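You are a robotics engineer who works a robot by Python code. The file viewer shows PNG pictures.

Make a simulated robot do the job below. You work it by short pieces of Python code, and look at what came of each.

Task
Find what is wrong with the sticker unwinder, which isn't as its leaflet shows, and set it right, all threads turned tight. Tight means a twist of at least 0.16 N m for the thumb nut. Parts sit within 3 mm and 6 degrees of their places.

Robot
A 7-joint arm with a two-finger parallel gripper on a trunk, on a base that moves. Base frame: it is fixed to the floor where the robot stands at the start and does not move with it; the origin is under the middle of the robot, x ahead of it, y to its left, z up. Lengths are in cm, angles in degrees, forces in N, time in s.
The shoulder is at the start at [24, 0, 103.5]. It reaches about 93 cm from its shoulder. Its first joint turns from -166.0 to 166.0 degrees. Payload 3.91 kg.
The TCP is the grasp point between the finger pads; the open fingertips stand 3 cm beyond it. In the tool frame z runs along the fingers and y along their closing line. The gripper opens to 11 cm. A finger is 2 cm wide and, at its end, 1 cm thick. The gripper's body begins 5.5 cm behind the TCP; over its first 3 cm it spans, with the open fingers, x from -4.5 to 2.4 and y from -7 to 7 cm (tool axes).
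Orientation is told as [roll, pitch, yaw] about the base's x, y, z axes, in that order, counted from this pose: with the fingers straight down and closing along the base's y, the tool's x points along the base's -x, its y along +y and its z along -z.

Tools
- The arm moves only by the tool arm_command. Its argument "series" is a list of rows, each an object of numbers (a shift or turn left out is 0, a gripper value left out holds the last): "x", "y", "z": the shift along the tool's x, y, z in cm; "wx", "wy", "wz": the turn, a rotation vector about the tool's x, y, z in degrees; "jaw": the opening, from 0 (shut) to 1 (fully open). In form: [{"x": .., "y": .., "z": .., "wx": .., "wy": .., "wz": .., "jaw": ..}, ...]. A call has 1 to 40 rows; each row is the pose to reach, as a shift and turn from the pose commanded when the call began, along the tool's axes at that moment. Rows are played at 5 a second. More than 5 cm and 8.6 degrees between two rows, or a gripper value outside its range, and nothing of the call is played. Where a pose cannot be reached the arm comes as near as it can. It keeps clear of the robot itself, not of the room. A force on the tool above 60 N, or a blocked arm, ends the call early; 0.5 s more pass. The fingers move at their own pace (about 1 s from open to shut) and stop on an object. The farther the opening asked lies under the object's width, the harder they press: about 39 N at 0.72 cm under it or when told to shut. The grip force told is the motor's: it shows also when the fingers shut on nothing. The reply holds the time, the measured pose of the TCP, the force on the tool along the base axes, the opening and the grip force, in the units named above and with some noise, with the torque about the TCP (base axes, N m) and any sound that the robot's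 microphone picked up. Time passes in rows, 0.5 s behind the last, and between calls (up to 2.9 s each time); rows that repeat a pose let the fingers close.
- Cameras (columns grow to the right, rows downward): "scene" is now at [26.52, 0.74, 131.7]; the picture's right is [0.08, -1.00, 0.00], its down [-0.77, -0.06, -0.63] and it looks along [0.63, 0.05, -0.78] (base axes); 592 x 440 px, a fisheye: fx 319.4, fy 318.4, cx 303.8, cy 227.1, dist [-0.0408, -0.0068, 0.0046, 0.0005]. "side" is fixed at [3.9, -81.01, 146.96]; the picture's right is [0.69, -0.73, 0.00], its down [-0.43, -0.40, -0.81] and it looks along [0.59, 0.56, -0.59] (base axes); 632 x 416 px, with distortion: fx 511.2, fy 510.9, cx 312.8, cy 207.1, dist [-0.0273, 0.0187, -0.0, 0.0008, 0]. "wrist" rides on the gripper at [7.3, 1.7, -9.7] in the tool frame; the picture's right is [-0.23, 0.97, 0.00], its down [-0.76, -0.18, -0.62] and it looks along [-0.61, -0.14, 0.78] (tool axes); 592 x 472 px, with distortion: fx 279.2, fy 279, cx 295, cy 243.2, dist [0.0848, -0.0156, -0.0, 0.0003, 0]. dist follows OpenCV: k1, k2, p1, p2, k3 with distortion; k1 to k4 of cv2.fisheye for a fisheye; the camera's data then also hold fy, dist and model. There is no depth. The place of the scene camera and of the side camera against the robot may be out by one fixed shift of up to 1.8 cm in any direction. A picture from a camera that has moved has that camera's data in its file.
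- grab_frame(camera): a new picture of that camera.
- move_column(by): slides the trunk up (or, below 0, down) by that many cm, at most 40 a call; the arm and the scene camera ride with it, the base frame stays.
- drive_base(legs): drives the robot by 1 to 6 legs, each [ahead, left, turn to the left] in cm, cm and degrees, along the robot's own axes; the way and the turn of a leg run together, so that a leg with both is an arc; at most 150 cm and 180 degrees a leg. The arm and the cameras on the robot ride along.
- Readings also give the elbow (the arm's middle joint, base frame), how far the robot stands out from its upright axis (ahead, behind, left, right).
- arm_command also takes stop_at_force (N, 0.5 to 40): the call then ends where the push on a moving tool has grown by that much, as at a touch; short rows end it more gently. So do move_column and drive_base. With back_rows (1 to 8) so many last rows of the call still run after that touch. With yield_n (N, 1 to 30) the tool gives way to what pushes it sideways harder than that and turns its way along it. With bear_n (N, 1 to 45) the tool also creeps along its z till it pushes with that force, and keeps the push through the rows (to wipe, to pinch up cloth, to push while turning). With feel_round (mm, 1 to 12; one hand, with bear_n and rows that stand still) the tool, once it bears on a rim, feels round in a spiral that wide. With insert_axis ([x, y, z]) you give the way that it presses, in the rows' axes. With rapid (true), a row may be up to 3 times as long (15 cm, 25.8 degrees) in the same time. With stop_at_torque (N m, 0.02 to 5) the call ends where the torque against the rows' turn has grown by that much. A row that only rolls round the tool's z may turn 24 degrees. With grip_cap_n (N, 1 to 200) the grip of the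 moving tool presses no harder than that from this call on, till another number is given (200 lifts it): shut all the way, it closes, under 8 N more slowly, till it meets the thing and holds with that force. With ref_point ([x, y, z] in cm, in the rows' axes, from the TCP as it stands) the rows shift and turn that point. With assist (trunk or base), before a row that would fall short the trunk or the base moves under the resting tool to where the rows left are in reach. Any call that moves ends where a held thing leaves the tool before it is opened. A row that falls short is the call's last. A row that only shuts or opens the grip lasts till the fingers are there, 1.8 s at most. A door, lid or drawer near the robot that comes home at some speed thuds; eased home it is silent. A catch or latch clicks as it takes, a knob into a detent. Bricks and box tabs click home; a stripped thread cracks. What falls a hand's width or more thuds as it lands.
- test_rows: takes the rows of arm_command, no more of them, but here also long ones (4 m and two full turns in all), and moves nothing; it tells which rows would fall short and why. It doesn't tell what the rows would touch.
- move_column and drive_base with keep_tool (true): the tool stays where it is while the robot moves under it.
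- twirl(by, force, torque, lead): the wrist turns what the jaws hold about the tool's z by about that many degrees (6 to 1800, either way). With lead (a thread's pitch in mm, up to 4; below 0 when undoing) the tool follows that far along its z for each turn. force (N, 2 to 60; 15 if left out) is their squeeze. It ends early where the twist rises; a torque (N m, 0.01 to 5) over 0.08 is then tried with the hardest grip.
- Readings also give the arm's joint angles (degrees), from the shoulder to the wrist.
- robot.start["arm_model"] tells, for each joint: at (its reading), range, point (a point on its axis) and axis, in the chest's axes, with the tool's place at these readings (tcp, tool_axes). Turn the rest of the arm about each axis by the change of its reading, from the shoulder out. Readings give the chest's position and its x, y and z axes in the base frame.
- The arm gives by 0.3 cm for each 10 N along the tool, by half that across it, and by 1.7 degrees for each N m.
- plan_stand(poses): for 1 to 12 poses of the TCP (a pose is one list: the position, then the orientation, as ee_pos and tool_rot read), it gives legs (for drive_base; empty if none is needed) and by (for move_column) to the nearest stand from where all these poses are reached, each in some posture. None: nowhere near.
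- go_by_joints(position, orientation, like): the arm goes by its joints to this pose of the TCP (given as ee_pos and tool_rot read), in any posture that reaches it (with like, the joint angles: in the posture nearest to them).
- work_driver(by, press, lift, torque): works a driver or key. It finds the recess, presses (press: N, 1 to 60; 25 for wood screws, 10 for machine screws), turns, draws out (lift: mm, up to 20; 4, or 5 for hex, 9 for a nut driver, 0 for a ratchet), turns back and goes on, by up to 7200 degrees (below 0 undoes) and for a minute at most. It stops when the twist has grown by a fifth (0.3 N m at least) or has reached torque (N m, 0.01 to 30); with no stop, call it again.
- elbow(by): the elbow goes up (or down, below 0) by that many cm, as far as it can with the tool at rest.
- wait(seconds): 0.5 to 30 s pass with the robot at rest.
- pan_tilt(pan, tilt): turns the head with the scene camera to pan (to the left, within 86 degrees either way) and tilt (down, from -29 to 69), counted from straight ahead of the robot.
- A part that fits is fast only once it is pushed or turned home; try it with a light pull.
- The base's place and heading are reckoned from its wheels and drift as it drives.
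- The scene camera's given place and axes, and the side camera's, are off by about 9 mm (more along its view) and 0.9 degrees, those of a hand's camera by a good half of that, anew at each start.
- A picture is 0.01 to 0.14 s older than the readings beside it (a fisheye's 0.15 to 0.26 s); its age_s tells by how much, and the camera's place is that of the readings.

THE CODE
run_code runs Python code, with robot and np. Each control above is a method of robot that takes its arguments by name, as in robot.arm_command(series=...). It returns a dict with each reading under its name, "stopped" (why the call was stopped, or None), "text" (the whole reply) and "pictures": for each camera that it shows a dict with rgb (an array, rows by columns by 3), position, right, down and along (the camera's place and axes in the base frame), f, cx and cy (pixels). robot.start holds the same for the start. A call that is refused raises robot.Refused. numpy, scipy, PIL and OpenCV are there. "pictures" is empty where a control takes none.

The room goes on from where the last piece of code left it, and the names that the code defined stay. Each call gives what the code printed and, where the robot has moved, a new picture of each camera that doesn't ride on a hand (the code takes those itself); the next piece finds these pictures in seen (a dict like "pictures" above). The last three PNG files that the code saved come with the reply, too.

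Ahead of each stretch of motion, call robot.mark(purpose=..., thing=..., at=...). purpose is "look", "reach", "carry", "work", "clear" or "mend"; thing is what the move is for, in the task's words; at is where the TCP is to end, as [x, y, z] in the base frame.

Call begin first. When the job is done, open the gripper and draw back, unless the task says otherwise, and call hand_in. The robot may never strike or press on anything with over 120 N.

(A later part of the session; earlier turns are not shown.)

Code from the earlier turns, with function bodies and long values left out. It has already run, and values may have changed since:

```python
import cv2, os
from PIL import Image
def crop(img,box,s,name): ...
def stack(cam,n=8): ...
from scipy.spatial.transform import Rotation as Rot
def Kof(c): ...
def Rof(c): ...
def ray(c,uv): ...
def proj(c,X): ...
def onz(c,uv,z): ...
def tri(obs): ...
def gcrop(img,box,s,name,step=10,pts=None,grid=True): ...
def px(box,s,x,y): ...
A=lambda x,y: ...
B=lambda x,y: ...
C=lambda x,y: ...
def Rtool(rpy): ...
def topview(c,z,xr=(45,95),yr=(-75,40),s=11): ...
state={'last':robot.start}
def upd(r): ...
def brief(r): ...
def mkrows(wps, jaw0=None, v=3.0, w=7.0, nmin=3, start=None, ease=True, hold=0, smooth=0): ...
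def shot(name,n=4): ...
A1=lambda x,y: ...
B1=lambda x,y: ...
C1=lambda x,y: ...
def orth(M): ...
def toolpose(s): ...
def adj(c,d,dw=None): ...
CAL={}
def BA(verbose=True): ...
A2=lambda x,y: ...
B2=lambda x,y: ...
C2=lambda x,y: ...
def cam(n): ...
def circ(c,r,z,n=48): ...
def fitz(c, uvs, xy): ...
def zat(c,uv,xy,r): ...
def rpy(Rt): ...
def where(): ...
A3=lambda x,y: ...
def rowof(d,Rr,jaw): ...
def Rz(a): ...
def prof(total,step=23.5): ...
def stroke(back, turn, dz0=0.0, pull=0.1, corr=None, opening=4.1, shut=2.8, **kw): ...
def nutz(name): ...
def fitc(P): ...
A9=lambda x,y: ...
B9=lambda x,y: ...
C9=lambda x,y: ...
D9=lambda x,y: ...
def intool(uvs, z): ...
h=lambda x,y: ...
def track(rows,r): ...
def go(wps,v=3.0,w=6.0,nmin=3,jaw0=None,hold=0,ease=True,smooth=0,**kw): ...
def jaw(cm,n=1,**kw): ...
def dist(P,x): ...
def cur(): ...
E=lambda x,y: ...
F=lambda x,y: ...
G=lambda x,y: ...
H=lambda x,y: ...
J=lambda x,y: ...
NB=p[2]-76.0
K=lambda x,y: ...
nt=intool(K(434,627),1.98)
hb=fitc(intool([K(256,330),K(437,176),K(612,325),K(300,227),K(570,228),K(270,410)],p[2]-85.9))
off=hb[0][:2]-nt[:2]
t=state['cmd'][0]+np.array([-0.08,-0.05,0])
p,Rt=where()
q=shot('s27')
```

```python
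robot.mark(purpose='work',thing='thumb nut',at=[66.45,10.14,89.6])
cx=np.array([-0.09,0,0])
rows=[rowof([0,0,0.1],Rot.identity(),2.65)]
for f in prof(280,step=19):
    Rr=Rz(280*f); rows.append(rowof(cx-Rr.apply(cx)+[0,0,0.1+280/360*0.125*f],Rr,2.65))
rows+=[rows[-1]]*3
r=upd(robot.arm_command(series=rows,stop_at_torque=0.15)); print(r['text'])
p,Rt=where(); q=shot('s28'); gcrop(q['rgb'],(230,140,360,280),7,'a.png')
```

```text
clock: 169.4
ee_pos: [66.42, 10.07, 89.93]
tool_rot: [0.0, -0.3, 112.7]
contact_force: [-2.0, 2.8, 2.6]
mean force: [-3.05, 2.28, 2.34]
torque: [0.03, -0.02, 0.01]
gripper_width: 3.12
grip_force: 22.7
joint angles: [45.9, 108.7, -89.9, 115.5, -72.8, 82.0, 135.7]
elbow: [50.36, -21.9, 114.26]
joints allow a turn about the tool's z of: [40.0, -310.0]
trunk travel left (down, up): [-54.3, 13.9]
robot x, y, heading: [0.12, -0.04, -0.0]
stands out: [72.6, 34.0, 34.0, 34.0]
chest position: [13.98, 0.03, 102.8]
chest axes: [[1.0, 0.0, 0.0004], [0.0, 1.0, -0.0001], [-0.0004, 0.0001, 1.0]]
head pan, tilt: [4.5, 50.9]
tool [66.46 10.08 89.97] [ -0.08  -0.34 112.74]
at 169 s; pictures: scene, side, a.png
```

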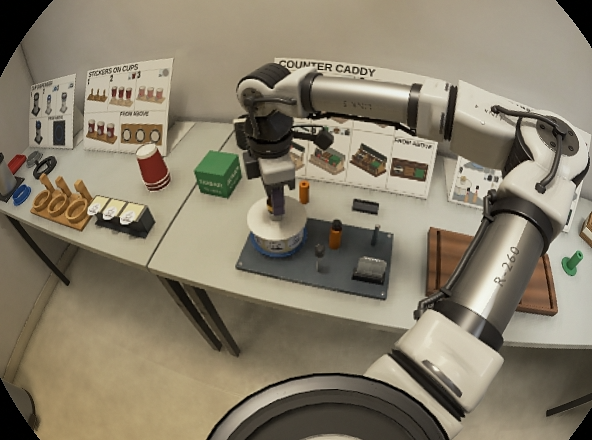

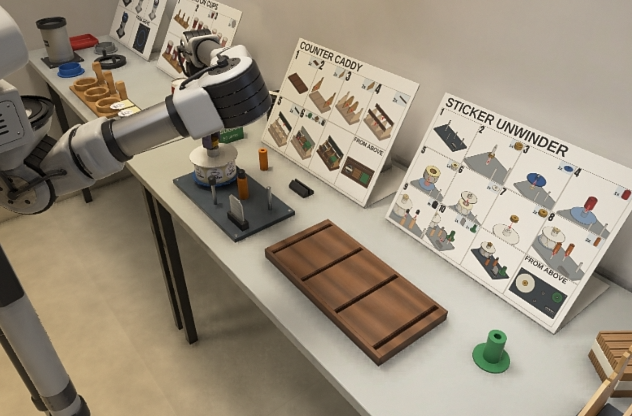

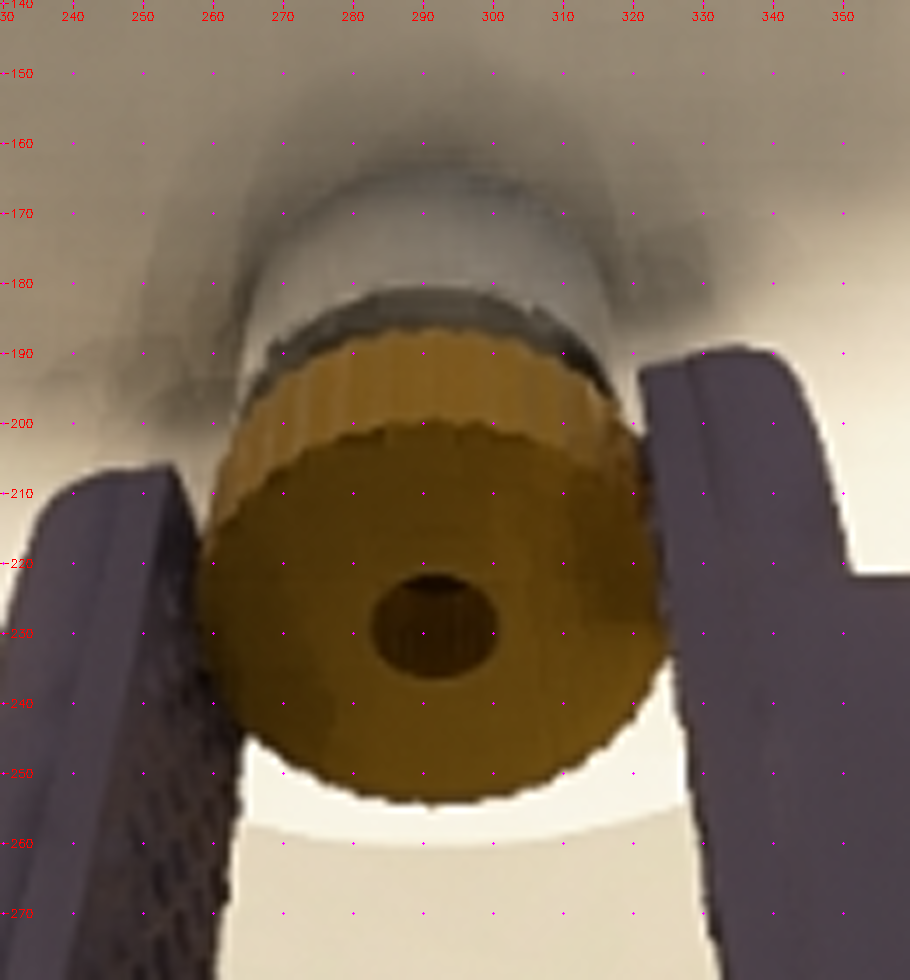

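```python
def regrip(back,dworld=(0,0,0),shut=2.65,opening=4.1):
    _,Rt=cur(); d=np.array(dworld,float)@Rt
    rows=[rowof([0,0,0],Rot.identity(),opening)]
    for f in prof(back): rows.append(rowof(d*f,Rz(back*f),opening))
    rows.append(rowof(d,Rz(back),shut))
    r=upd(robot.arm_command(series=rows)); brief(r); return r
def turn(a,step=19,push=0.05,shut=2.65,**kw):
    rows=[rowof([0,0,(push+a/360*0.125)*f],Rz(a*f),shut) for f in prof(a,step=step)]
    rows+=[rows[-1]]*2
    r=upd(robot.arm_command(series=rows,**kw)); brief(r); print('   mean',r.get('mean force')); return r
ims=[]; on=280
for i in range(3):
    regrip(-280,dworld=(-0.06,0.08,0.0) if i==0 else (0,0,0.05))
    r=turn(280,stop_at_torque=0.12); on+=280
    p,Rt=where(); q=shot('s29_%d'%i,3); ims.append(cv2.resize(q['rgb'][140:290,220:370],None,fx=4,fy=4,interpolation=cv2.INTER_CUBIC))
    if r['stopped']: break
Image.fromarray(np.hstack(ims)).save('a.png')
```

```text
{'clock': 174.3, 'ee_pos': [66.54, 10.07, 89.86], 'tool_rot': [-0.2, -0.3, 32.8], 'contact_force': [-0.6, 0.1, 0.2], 'torque': [0.0, -0.01, -0.03], 'gripper_width': 3.11, 'grip_force': 22.8, 'joint angles': [44.5, 94.2, -80.8, 115.7, -82.5, 96.4, -140.9], 'stopped': None}
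{'clock': 178.0, 'ee_pos': [66.44, 10.22, 89.82], 'tool_rot': [0.0, -0.2, 112.6], 'contact_force': [-3.9, 2.6, 2.2], 'torque': [0.0, 0.01, 0.01], 'gripper_width': 3.11, 'grip_force': 22.8, 'joint angles': [45.7, 109.7, -90.8, 115.7, -72.3, 80.8, 135.7], 'stopped': None}
   mean [-3.57, 1.66, 2.46]
tool [66.43 10.22 89.82] [ -0.04  -0.29 112.75]
{'clock': 183.0, 'ee_pos': [66.48, 10.25, 89.69], 'tool_rot': [0.1, -0.1, 32.8], 'contact_force': [-2.3, 1.6, 0.8], 'torque': [0.3, 0.05, 0.0], 'gripper_width': 3.09, 'grip_force': 19.3, 'joint angles': [44.1, 90.0, -79.7, 115.9, -85.5, 99.2, -140.6], 'stopped': None}
{'clock': 186.7, 'ee_pos': [66.45, 10.31, 89.54], 'tool_rot': [0.0, -0.2, 112.7], 'contact_force': [-3.7, 0.0, 1.5], 'torque': [-0.02, -0.05, 0.01], 'gripper_width': 3.04, 'grip_force': 19.1, 'joint angles': [45.4, 109.6, -92.0, 115.9, -72.9, 79.8, 135.9], 'stopped': None}
   mean [-3.12, -0.2, 2.11]
tool [66.39 10.22 89.54] [ -0.04  -0.2  112.72]
{'clock': 191.5, 'ee_pos': [66.39, 10.18, 89.53], 'tool_rot': [0.0, -0.1, 32.7], 'contact_force': [0.9, 0.0, 0.2], 'torque': [-0.01, 0.0, 0.05], 'gripper_width': 3.08, 'grip_force': 23.0, 'joint angles': [44.5, 92.6, -81.0, 115.9, -83.8, 96.8, -140.6], 'stopped': None}
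{'clock': 195.2, 'ee_pos': [66.44, 10.3, 89.49], 'tool_rot': [0.0, -0.2, 112.7], 'contact_force': [-3.8, -0.9, -0.6], 'torque': [0.01, -0.02, 0.05], 'gripper_width': 3.08, 'grip_force': 23.1, 'joint angles': [45.4, 108.6, -91.8, 116.0, -73.8, 80.3, 136.2], 'stopped': None}
   mean [-3.94, -0.06, 0.45]
tool [66.43 10.21 89.52] [ -0.02  -0.18 112.75]
at 195 s; pictures: scene, side, a.png
```

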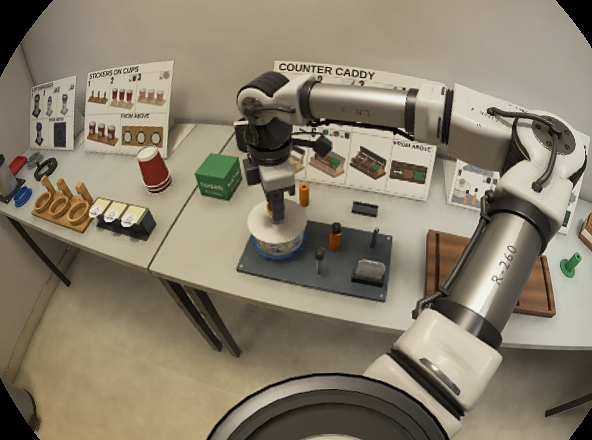

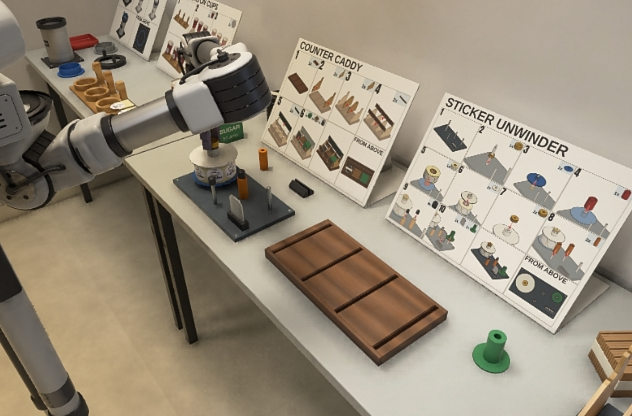

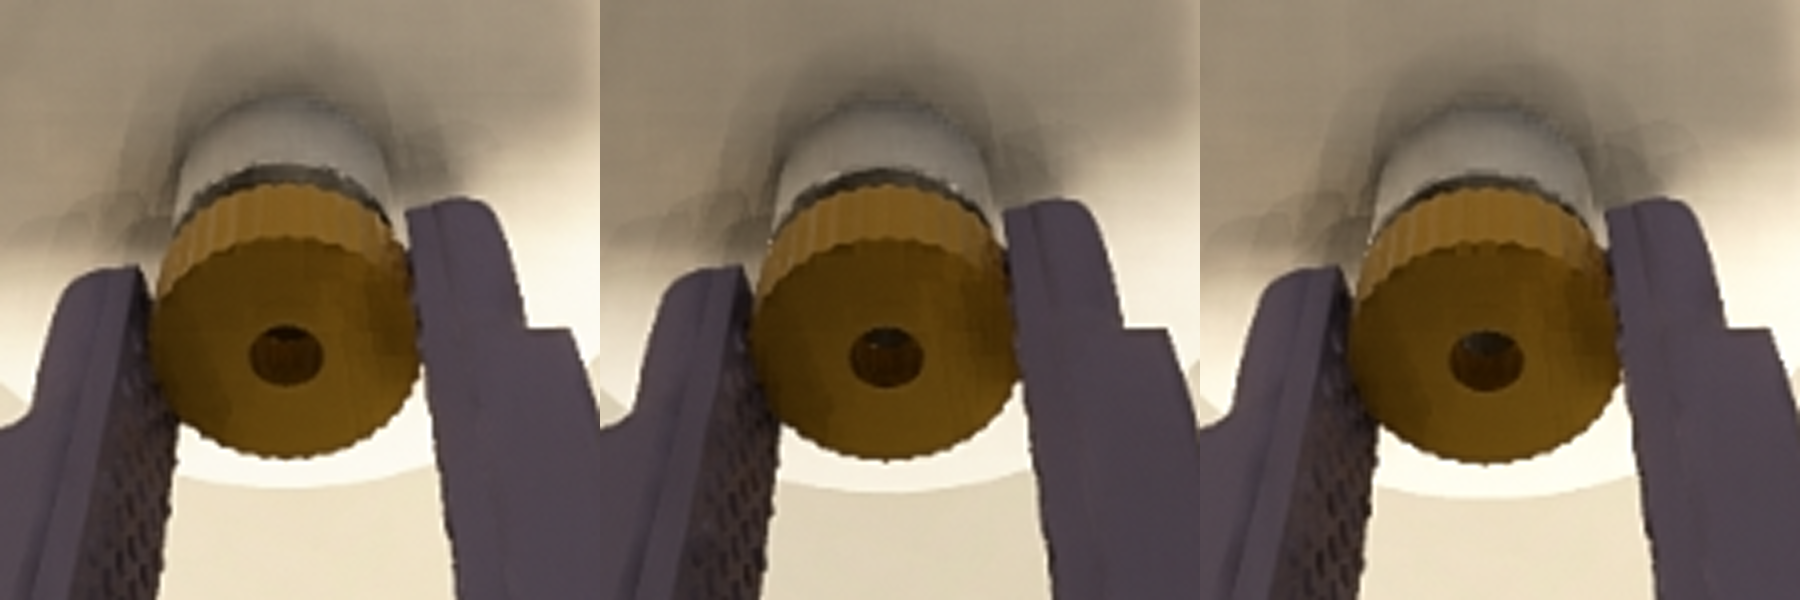

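```python
regrip(-240,dworld=(-0.02,0.0,0.03))
r=upd(robot.twirl(by=720,force=20,torque=0.25,lead=1.25)); print(r['text'])
p,Rt=where(); q=shot('s30'); crop(q['rgb'],(190,120,400,330),5,'a.png')
```

```text
{'clock': 199.5, 'ee_pos': [66.57, 10.21, 89.5], 'tool_rot': [0.0, -0.1, -6.8], 'contact_force': [0.6, 0.2, 0.2], 'torque': [0.06, -0.02, 0.0], 'gripper_width': 3.08, 'grip_force': 23.2, 'joint angles': [44.7, 93.0, -82.4, 116.0, -84.0, 95.4, -101.3], 'stopped': None}
clock: 224.5
ee_pos: [66.47, 10.11, 89.51]
tool_rot: [-0.1, -0.1, -96.6]
contact_force: [-0.3, -0.9, 0.4]
mean force: [-0.01, 0.07, -0.05]
torque: [0.01, 0.01, -0.04]
gripper_width: 4.85
grip_force: 0.1
joint angles: [45.2, 100.5, -87.1, 116.0, -79.3, 88.2, -12.5]
elbow: [51.22, -22.69, 110.44]
trunk travel left (down, up): [-55.3, 12.9]
robot x, y, heading: [0.12, -0.04, -0.0]
stands out: [72.3, 34.0, 34.0, 34.0]
chest position: [14.03, 0.04, 103.85]
chest axes: [[1.0, 0.0, 0.0], [0.0, 1.0, 0.0], [0.0, 0.0, 1.0]]
head pan, tilt: [4.5, 50.9]
fingers rolled: 312.0
strokes: 4
stopped: the twist at the wrist rose to the torque asked for
tool [66.46 10.14 89.52] [ -0.12  -0.18 -96.56]
at 225 s; pictures: scene, side, a.png
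```

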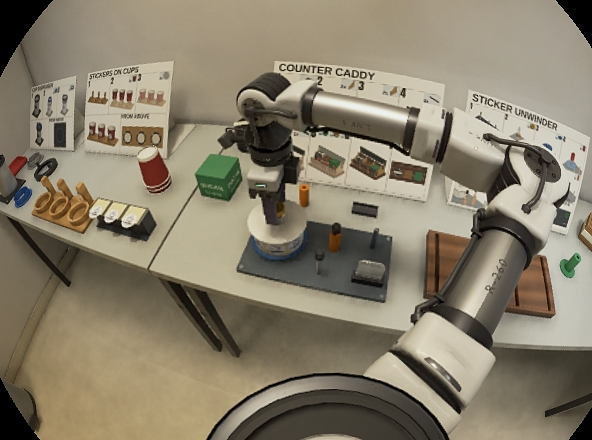

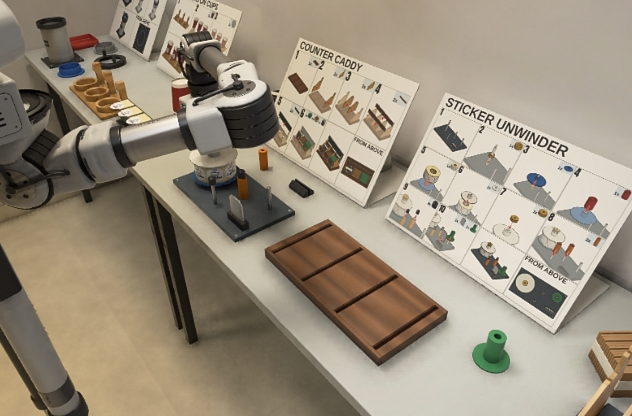

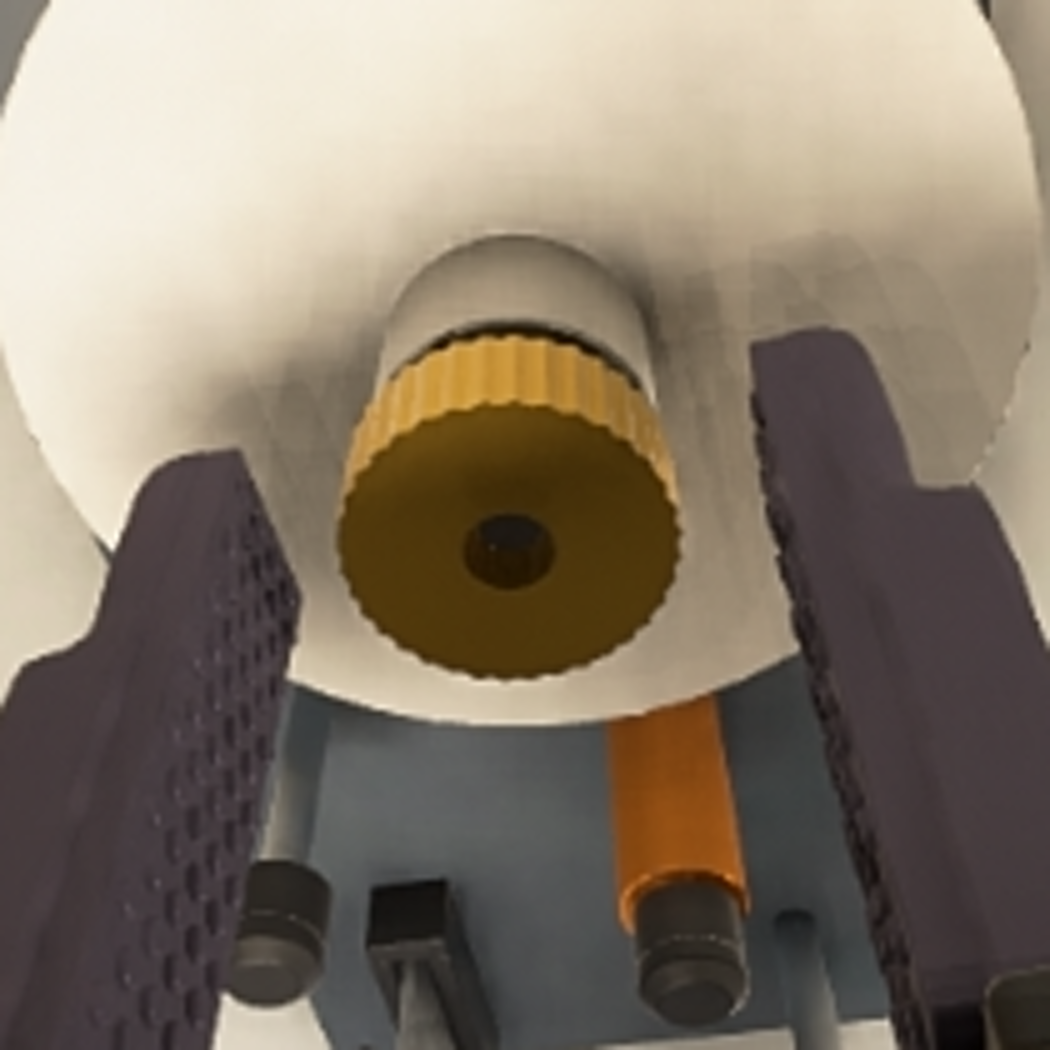

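```python
print('nut top now',fitz(cam('s30'),[A3(338,543),A3(682,543),A3(510,680),A3(510,403)],np.array([66.45,10.14])))
C1p=CAL['X']['cap1']; c=cam('s9')
print('cap body',fitz(c,[A9(73,230),A9(200,125),A9(550,470),A9(440,585),A9(400,215)],C1p),'bottom',fitz(c,[A9(420,99),A9(717,400),A9(600,188),A9(680,500)],C1p))
print('post r',[np.linalg.norm(onz(c,u,77.2)[:2]-C1p[:2]) for u in (A9(990,126),A9(1072,230),A9(1045,165))])
state['cmd']=cur()
robot.mark(purpose='reach',thing='cap of the bare post',at=[59.18,1.37,86.1])
r=go([([66.46,10.14,91.8],[0,0,-90],None),([60.5,3.0,91.6],[0,0,-15],3.6),([59.18,1.37,89.0],[0,0,0],3.2)],w=6.2,smooth=0.6,hold=1)
p,Rt=where(); q=shot('s31'); crop(q['rgb'],(0,0,592,472),2,'a.png')
gcrop((255*(q['rgb']/255.)**0.7).astype(np.uint8),(240,130,350,240),9,'b.png')
```

```text
nut top now (array([ 1.61, 87.74]), array([-0.  ,  0.01, -0.  , -0.  ]))
cap body (array([ 0.91, 84.27]), array([ 0.01, -0.  ,  0.  , -0.01,  0.  ])) bottom (array([ 0.9 , 82.72]), array([-0., -0.,  0.,  0.]))
post r [np.float64(0.42497135379515016), np.float64(0.4889429999568851), np.float64(0.46640472842472336)]
{'clock': 229.3, 'ee_pos': [59.18, 1.42, 88.85], 'tool_rot': [0.2, 0.0, -0.2], 'contact_force': [0.3, -0.3, 0.1], 'torque': [-0.02, 0.0, 0.02], 'gripper_width': 3.23, 'grip_force': 0.0, 'joint angles': [63.9, 91.6, -80.8, 132.1, -82.6, 95.6, -111.0], 'stopped': None}
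   meas-cmd [ 0.02  0.04 -0.08] [ 0.15 -0.08 -0.22]
tool [59.2   1.41 88.92] [ 0.15 -0.08 -0.22]
at 229 s; pictures: scene, side, a.png, b.png
```

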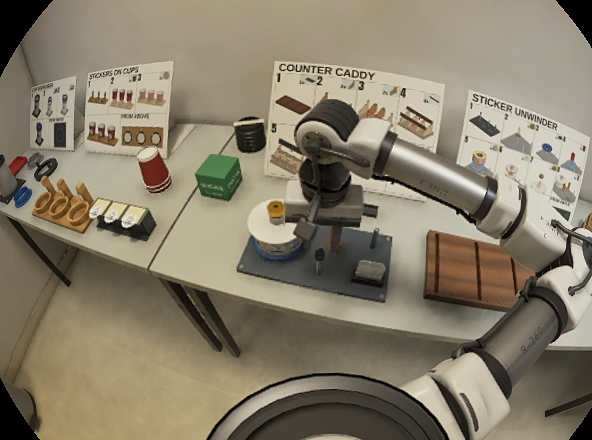

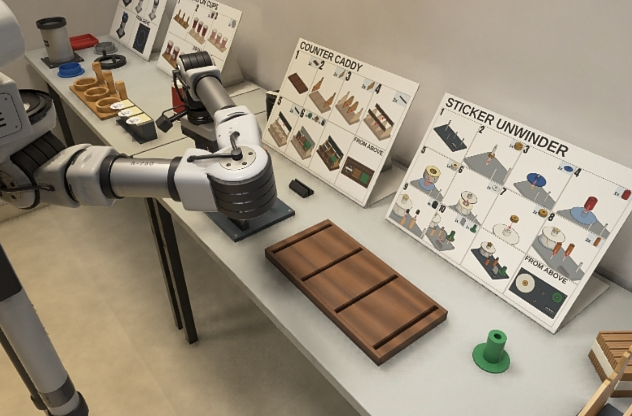

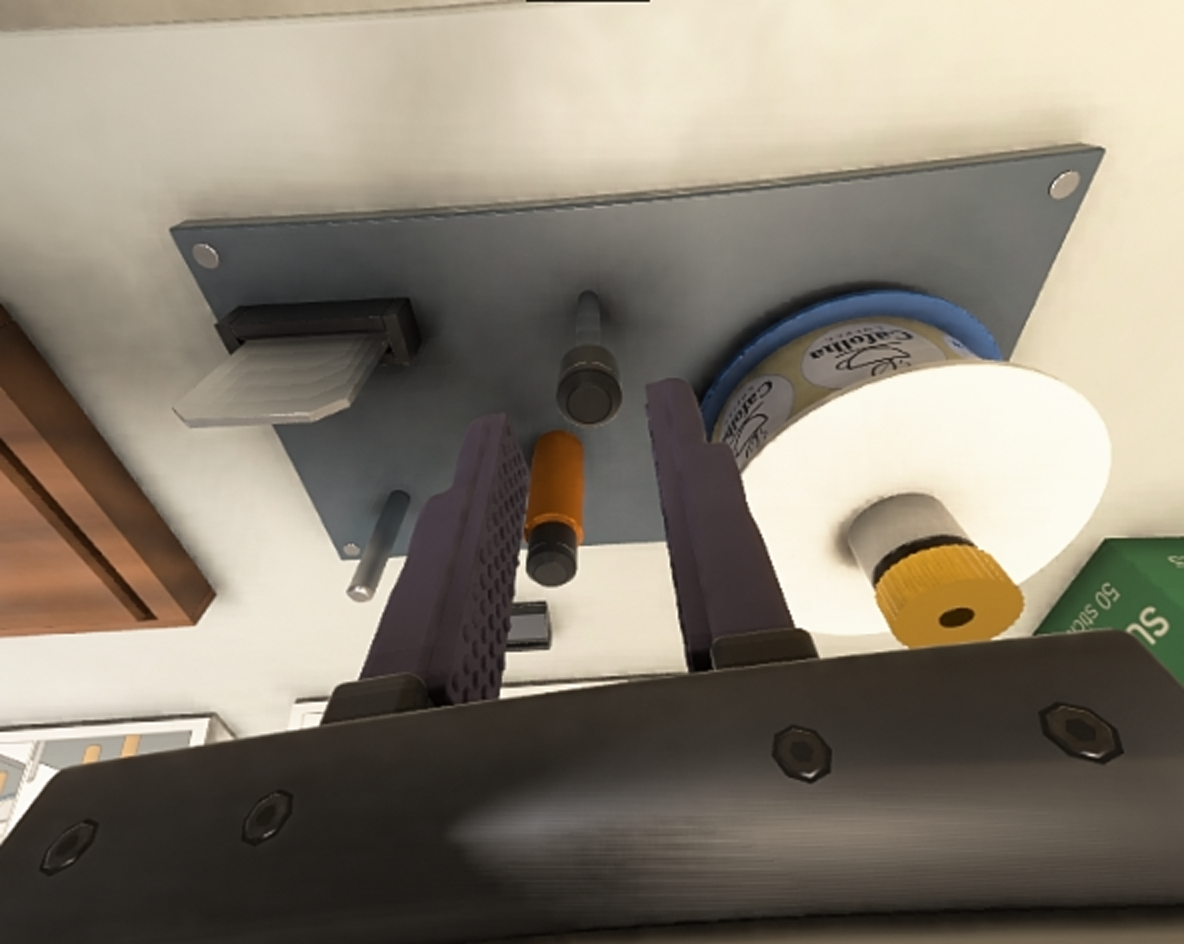

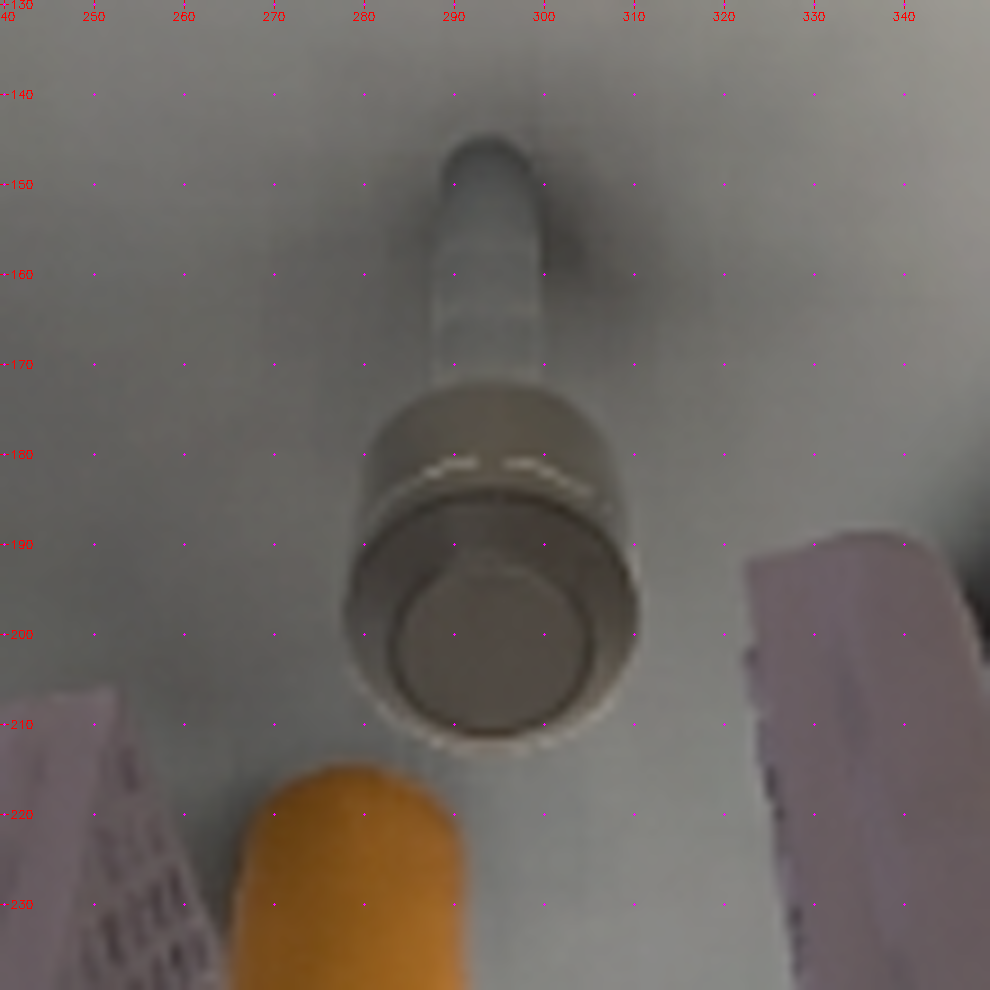

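```python
L=lambda x,y:px((240,130),9,x,y)
ct=intool(L(491,648),p[2]-84.62); print('cap in tool',ct); cw=p+Rt@ct; print(cw, state['cmd'][0])
t=state['cmd'][0]+(cw-p)*0.8
r=go([([t[0],t[1],86.08],[0,0,0],2.8)],v=0.8,nmin=4,stop_at_force=8)
p,Rt=where(); q=shot('s32'); gcrop((255*(q['rgb']/255.)**0.7).astype(np.uint8),(240,170,350,280),9,'a.png')
r=jaw(1.0,3)
p,Rt=where(); CAP0=p.copy(); q=shot('s33'); gcrop((255*(q['rgb']/255.)**0.7).astype(np.uint8),(240,170,350,280),9,'b.png')
```

```text
cap in tool [0.03 0.14 4.3 ]
[59.18  1.56 84.62] [59.19  1.38 88.98]
{'clock': 231.0, 'ee_pos': [59.04, 1.47, 86.01], 'tool_rot': [-0.3, 0.1, 0.2], 'contact_force': [0.2, -0.1, -0.2], 'torque': [0.01, -0.02, 0.02], 'gripper_width': 2.88, 'grip_force': 0.0, 'joint angles': [63.8, 90.0, -85.2, 133.0, -86.9, 93.7, -110.9], 'stopped': None}
   meas-cmd [-0.1   0.   -0.08] [-0.3  -0.06  0.24]
tool [59.07  1.5  86.  ] [-0.3  -0.06  0.24]
{'clock': 232.2, 'ee_pos': [59.04, 1.5, 86.02], 'tool_rot': [-0.3, 0.0, 0.2], 'contact_force': [0.2, 1.2, 0.8], 'torque': [0.05, -0.03, 0.01], 'gripper_width': 1.67, 'grip_force': 30.6, 'joint angles': [63.8, 90.0, -85.2, 133.1, -86.9, 93.7, -110.9], 'stopped': None}
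   mean force [0.13, 0.65, -0.03]
tool [59.06  1.53 86.01] [-0.29 -0.12  0.25]
at 232 s; pictures: scene, side, a.png, b.png
```

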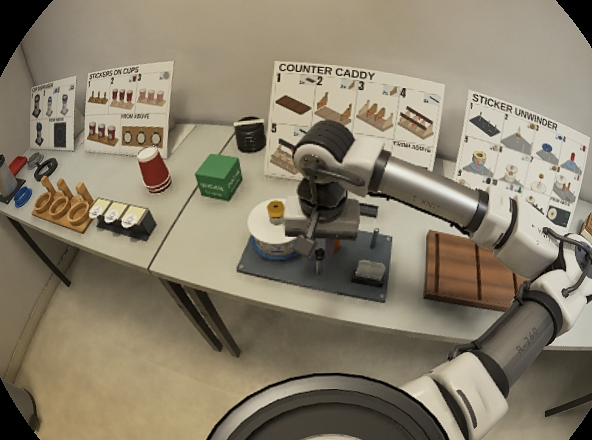

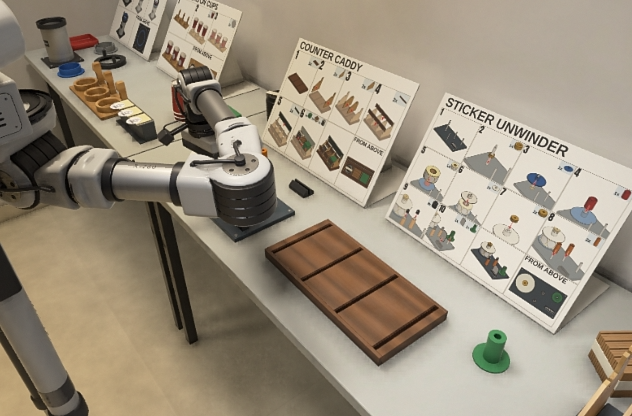

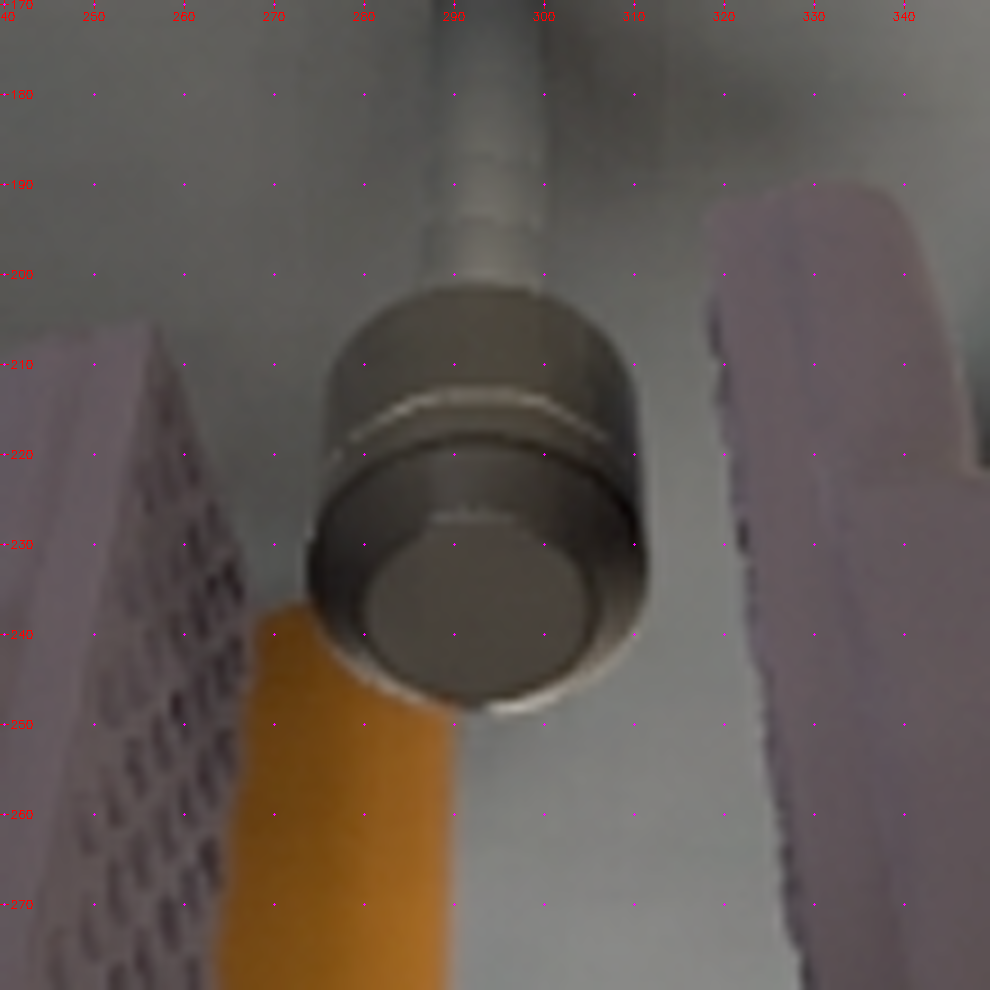

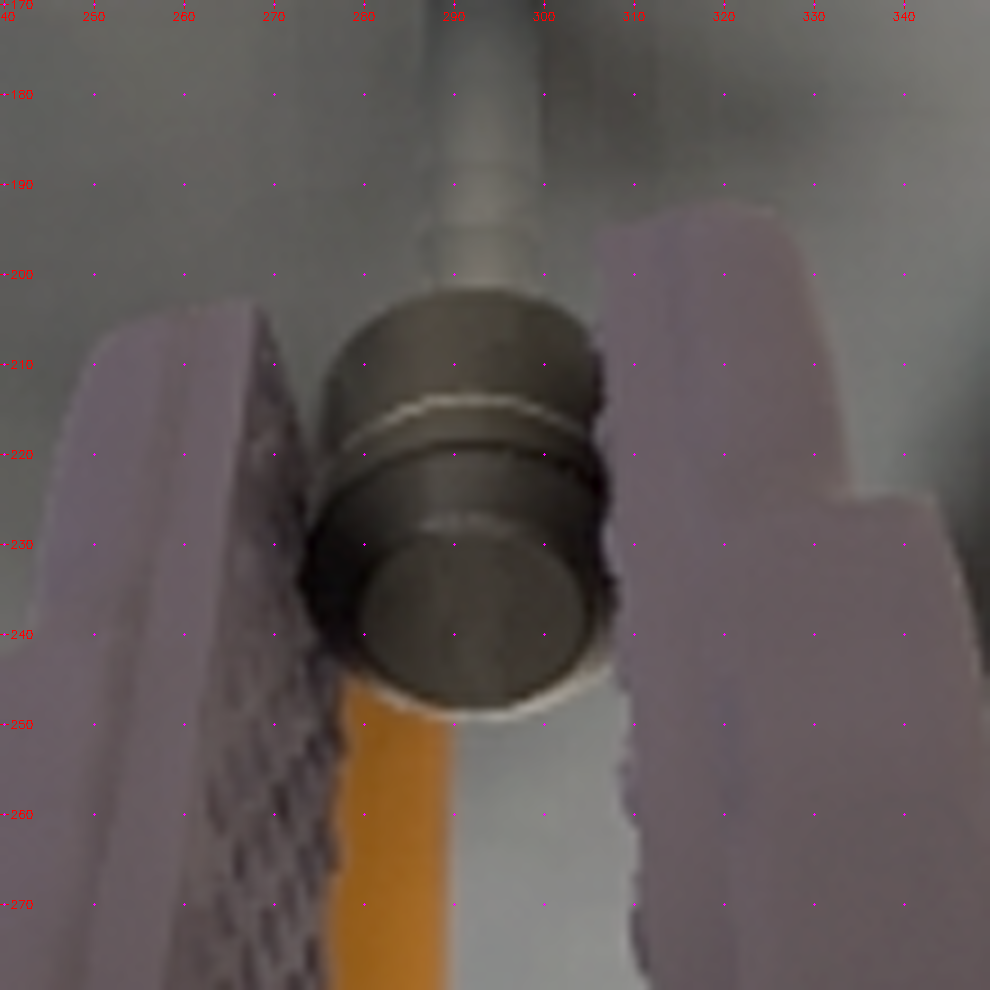

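```python
print('cap in tool',intool(J(472,618),p[2]-84.62))
robot.mark(purpose='work',thing='cap of the bare post',at=[59.1,1.5,88.6])
t=state['cmd'][0]
r=go([(t+[0,0,2.6],None,None)],v=0.3,stop_at_force=20); print(r['text'])
p,Rt=where(); q=shot('s34'); gcrop((255*(q['rgb']/255.)**0.7).astype(np.uint8),(230,130,360,280),7,'a.png')
```

```text
cap in tool [-0.2  -0.02  1.39]
{'clock': 235.1, 'ee_pos': [59.13, 1.51, 88.61], 'tool_rot': [-0.3, 0.1, 0.2], 'contact_force': [0.5, -0.1, -0.3], 'torque': [-0.04, -0.02, 0.01], 'gripper_width': 1.67, 'grip_force': 30.2, 'joint angles': [63.4, 92.1, -80.3, 132.1, -82.0, 96.0, -110.9], 'stopped': None}
   meas-cmd [-0.02  0.06 -0.07] [-0.26  0.05  0.15]
{'heard': 'pop'}
clock: 235.1
ee_pos: [59.13, 1.51, 88.61]
tool_rot: [-0.3, 0.1, 0.2]
contact_force: [0.5, -0.1, -0.3]
torque: [-0.04, -0.02, 0.01]
gripper_width: 1.67
grip_force: 30.2
joint angles: [63.4, 92.1, -80.3, 132.1, -82.0, 96.0, -110.9]
elbow: [43.17, -30.55, 104.78]
joints allow a turn about the tool's z of: [290.0, -60.0]
trunk travel left (down, up): [-55.3, 12.9]
robot x, y, heading: [0.12, -0.04, -0.0]
stands out: [63.8, 34.0, 34.0, 36.9]
chest position: [14.06, -0.08, 103.06]
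chest axes: [[1.0, 0.0, 0.0], [0.0, 1.0, 0.0], [0.0, 0.0, 1.0]]
head pan, tilt: [4.5, 50.9]
heard: pop
tool [59.12  1.56 88.59] [-0.33  0.03  0.21]
at 235 s; pictures: scene, side, a.png
```

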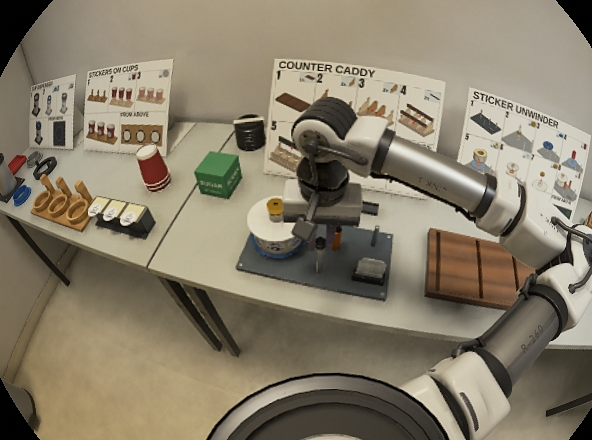

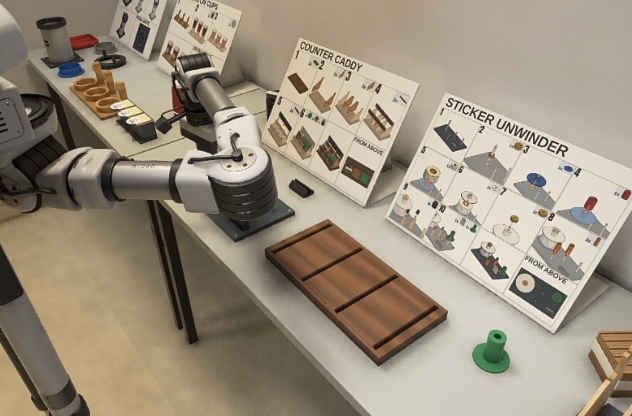

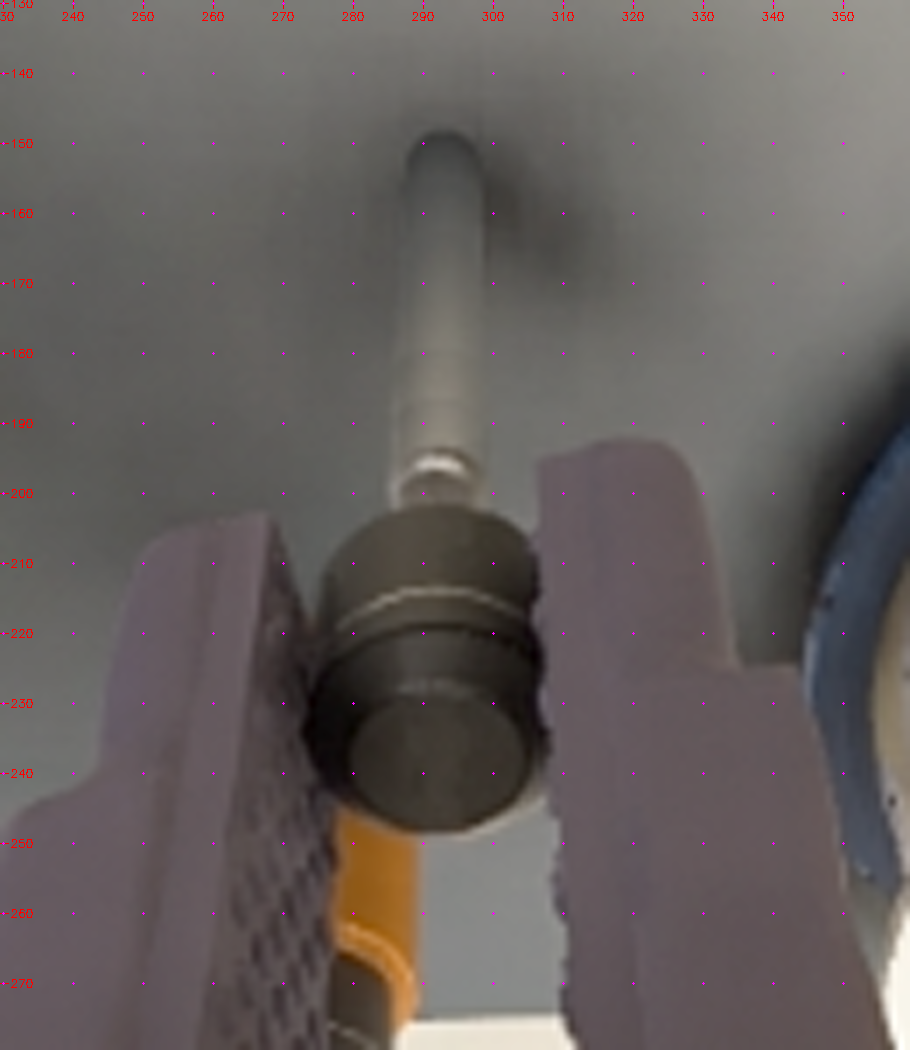

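```python
M=lambda x,y:px((230,130),7,x,y)
print('post base',p+Rt@intool(M(443,163),p[2]-77.2),'post top z if on axis',zat(cam('s34'),M(439,448),np.array([59.22,1.52]),0.4))
CB=86.01-82.72
robot.mark(purpose='carry',thing='cap',at=[58.4,7.5,80.5])
r=go([([58.5,6.6,88.3],[0,0,0],None),([58.4,7.5,86],[0,0,0],None),([58.4,7.5,81.5],[0,0,0],None)],v=2.2,smooth=0.6)
r=go([([58.4,7.5,80.0],[0,0,0],None)],v=0.2,ease=False,stop_at_force=2.5)
p,Rt=where(); CAPP=p.copy(); q=shot('s35'); crop(q['rgb'],(0,0,592,472),2,'a.png')
```

```text
post base [59.13  1.52 77.2 ] post top z if on axis 83.80608199451449
{'clock': 237.1, 'ee_pos': [58.42, 7.56, 81.65], 'tool_rot': [0.2, 0.1, -0.3], 'contact_force': [0.1, 0.0, 0.7], 'torque': [0.0, -0.02, 0.01], 'gripper_width': 1.67, 'grip_force': 30.4, 'joint angles': [54.2, 88.9, -91.3, 132.7, -91.6, 89.6, -101.2], 'stopped': None}
   meas-cmd [0.08 0.06 0.15] [ 0.17 -0.03 -0.22]
{'clock': 239.3, 'ee_pos': [58.36, 7.47, 80.31], 'tool_rot': [0.2, 0.1, -0.3], 'contact_force': [-0.5, -0.1, 0.8], 'torque': [0.0, -0.03, -0.01], 'gripper_width': 1.67, 'grip_force': 30.2, 'joint angles': [54.3, 88.2, -93.3, 132.9, -93.5, 88.7, -101.1], 'stopped': "stopped in row 8: the force on the tool changed by as much as was asked; the commanded pose now lies on the row's line, as far along as the tool got"}
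{'stopped in row 8': "the force on the tool changed by as much as was asked; the commanded pose now lies on the row's line, as far along as the tool got"}
tool [58.34  7.49 80.36] [ 0.09 -0.04 -0.24]
at 239 s; pictures: scene, side, a.png
```

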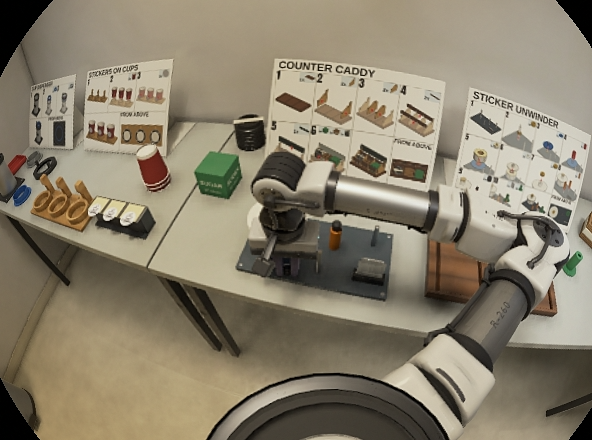

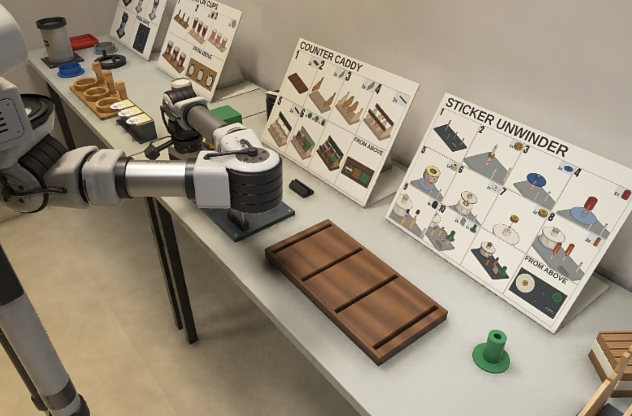

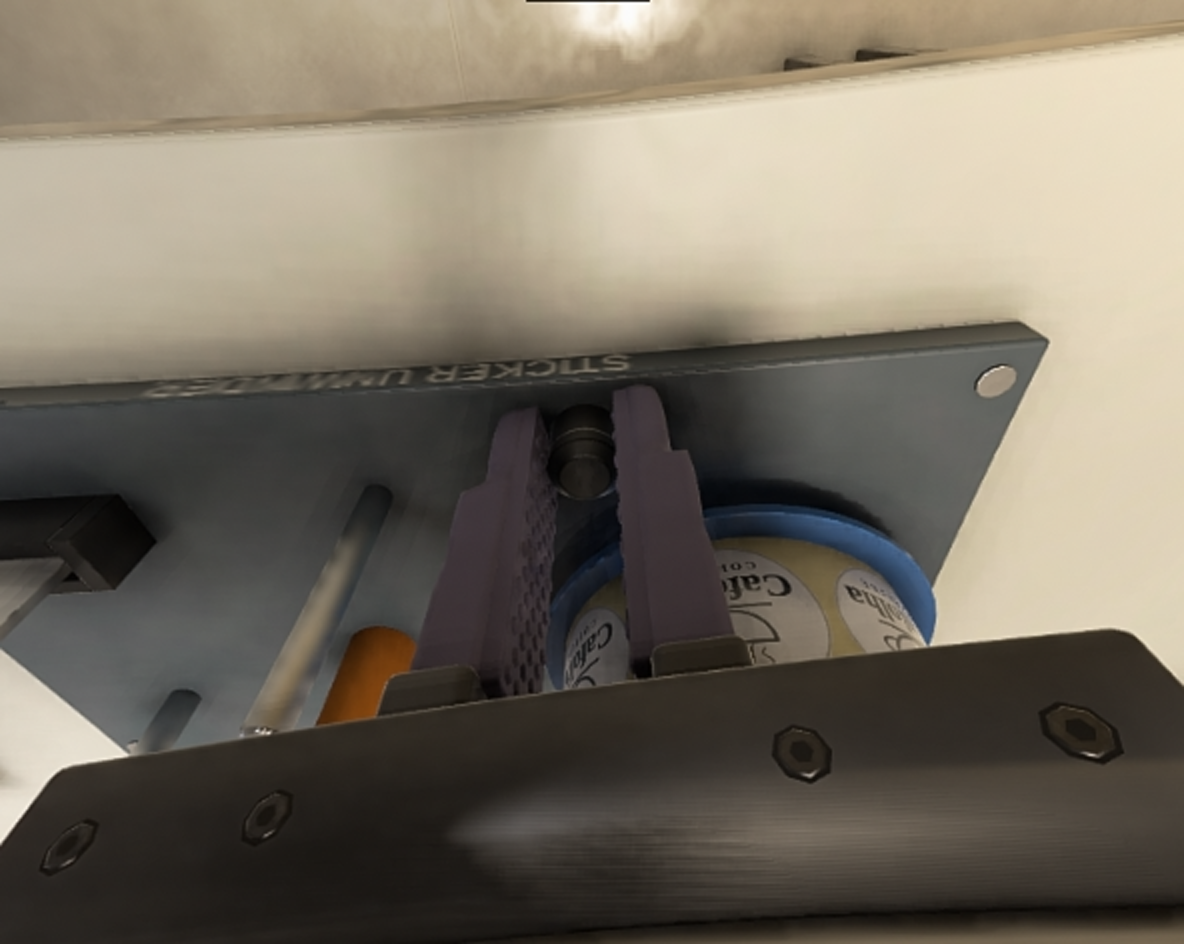

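```python
robot.mark(purpose='clear',thing='cap',at=[58.35,7.5,88])
r=jaw(3.4)
RP=CAL['X']['roller']
robot.mark(purpose='reach',thing='orange roller',at=[RP[0],RP[1],81.9])
r=go([([58.35,7.45,87.5],None,None),([61.5,6.0,92.5],None,None),([76,5.8,92.0],None,None),([RP[0],RP[1],89.0],[0,0,0],None),([RP[0],RP[1],85.8],[0,0,0],None)],smooth=0.7,hold=1)
p,Rt=where(); q=shot('s36'); crop(q['rgb'],(0,0,592,472),2,'a.png')
gcrop(q['rgb'],(240,130,350,240),9,'b.png')
```

```text
{'clock': 239.8, 'ee_pos': [58.37, 7.47, 80.31], 'tool_rot': [0.2, 0.1, -0.3], 'contact_force': [1.1, 0.4, 0.3], 'torque': [0.04, -0.02, 0.03], 'gripper_width': 3.38, 'grip_force': 0.0, 'joint angles': [54.3, 88.2, -93.3, 132.9, -93.5, 88.7, -101.1], 'stopped': None}
   mean force [-0.19, -0.06, -0.06]
{'clock': 243.4, 'ee_pos': [78.75, 5.94, 85.77], 'tool_rot': [-0.3, -0.2, 0.4], 'contact_force': [-0.7, 0.7, 0.1], 'torque': [0.02, 0.02, -0.02], 'gripper_width': 3.38, 'grip_force': 0.0, 'joint angles': [39.8, 92.3, -87.6, 92.1, -88.0, 92.5, -127.9], 'stopped': None}
   meas-cmd [ 0.13  0.09 -0.09] [-0.33 -0.27  0.38]
tool [78.74  5.95 85.71] [-0.33 -0.27  0.38]
at 243 s; pictures: scene, side, a.png, b.png
```

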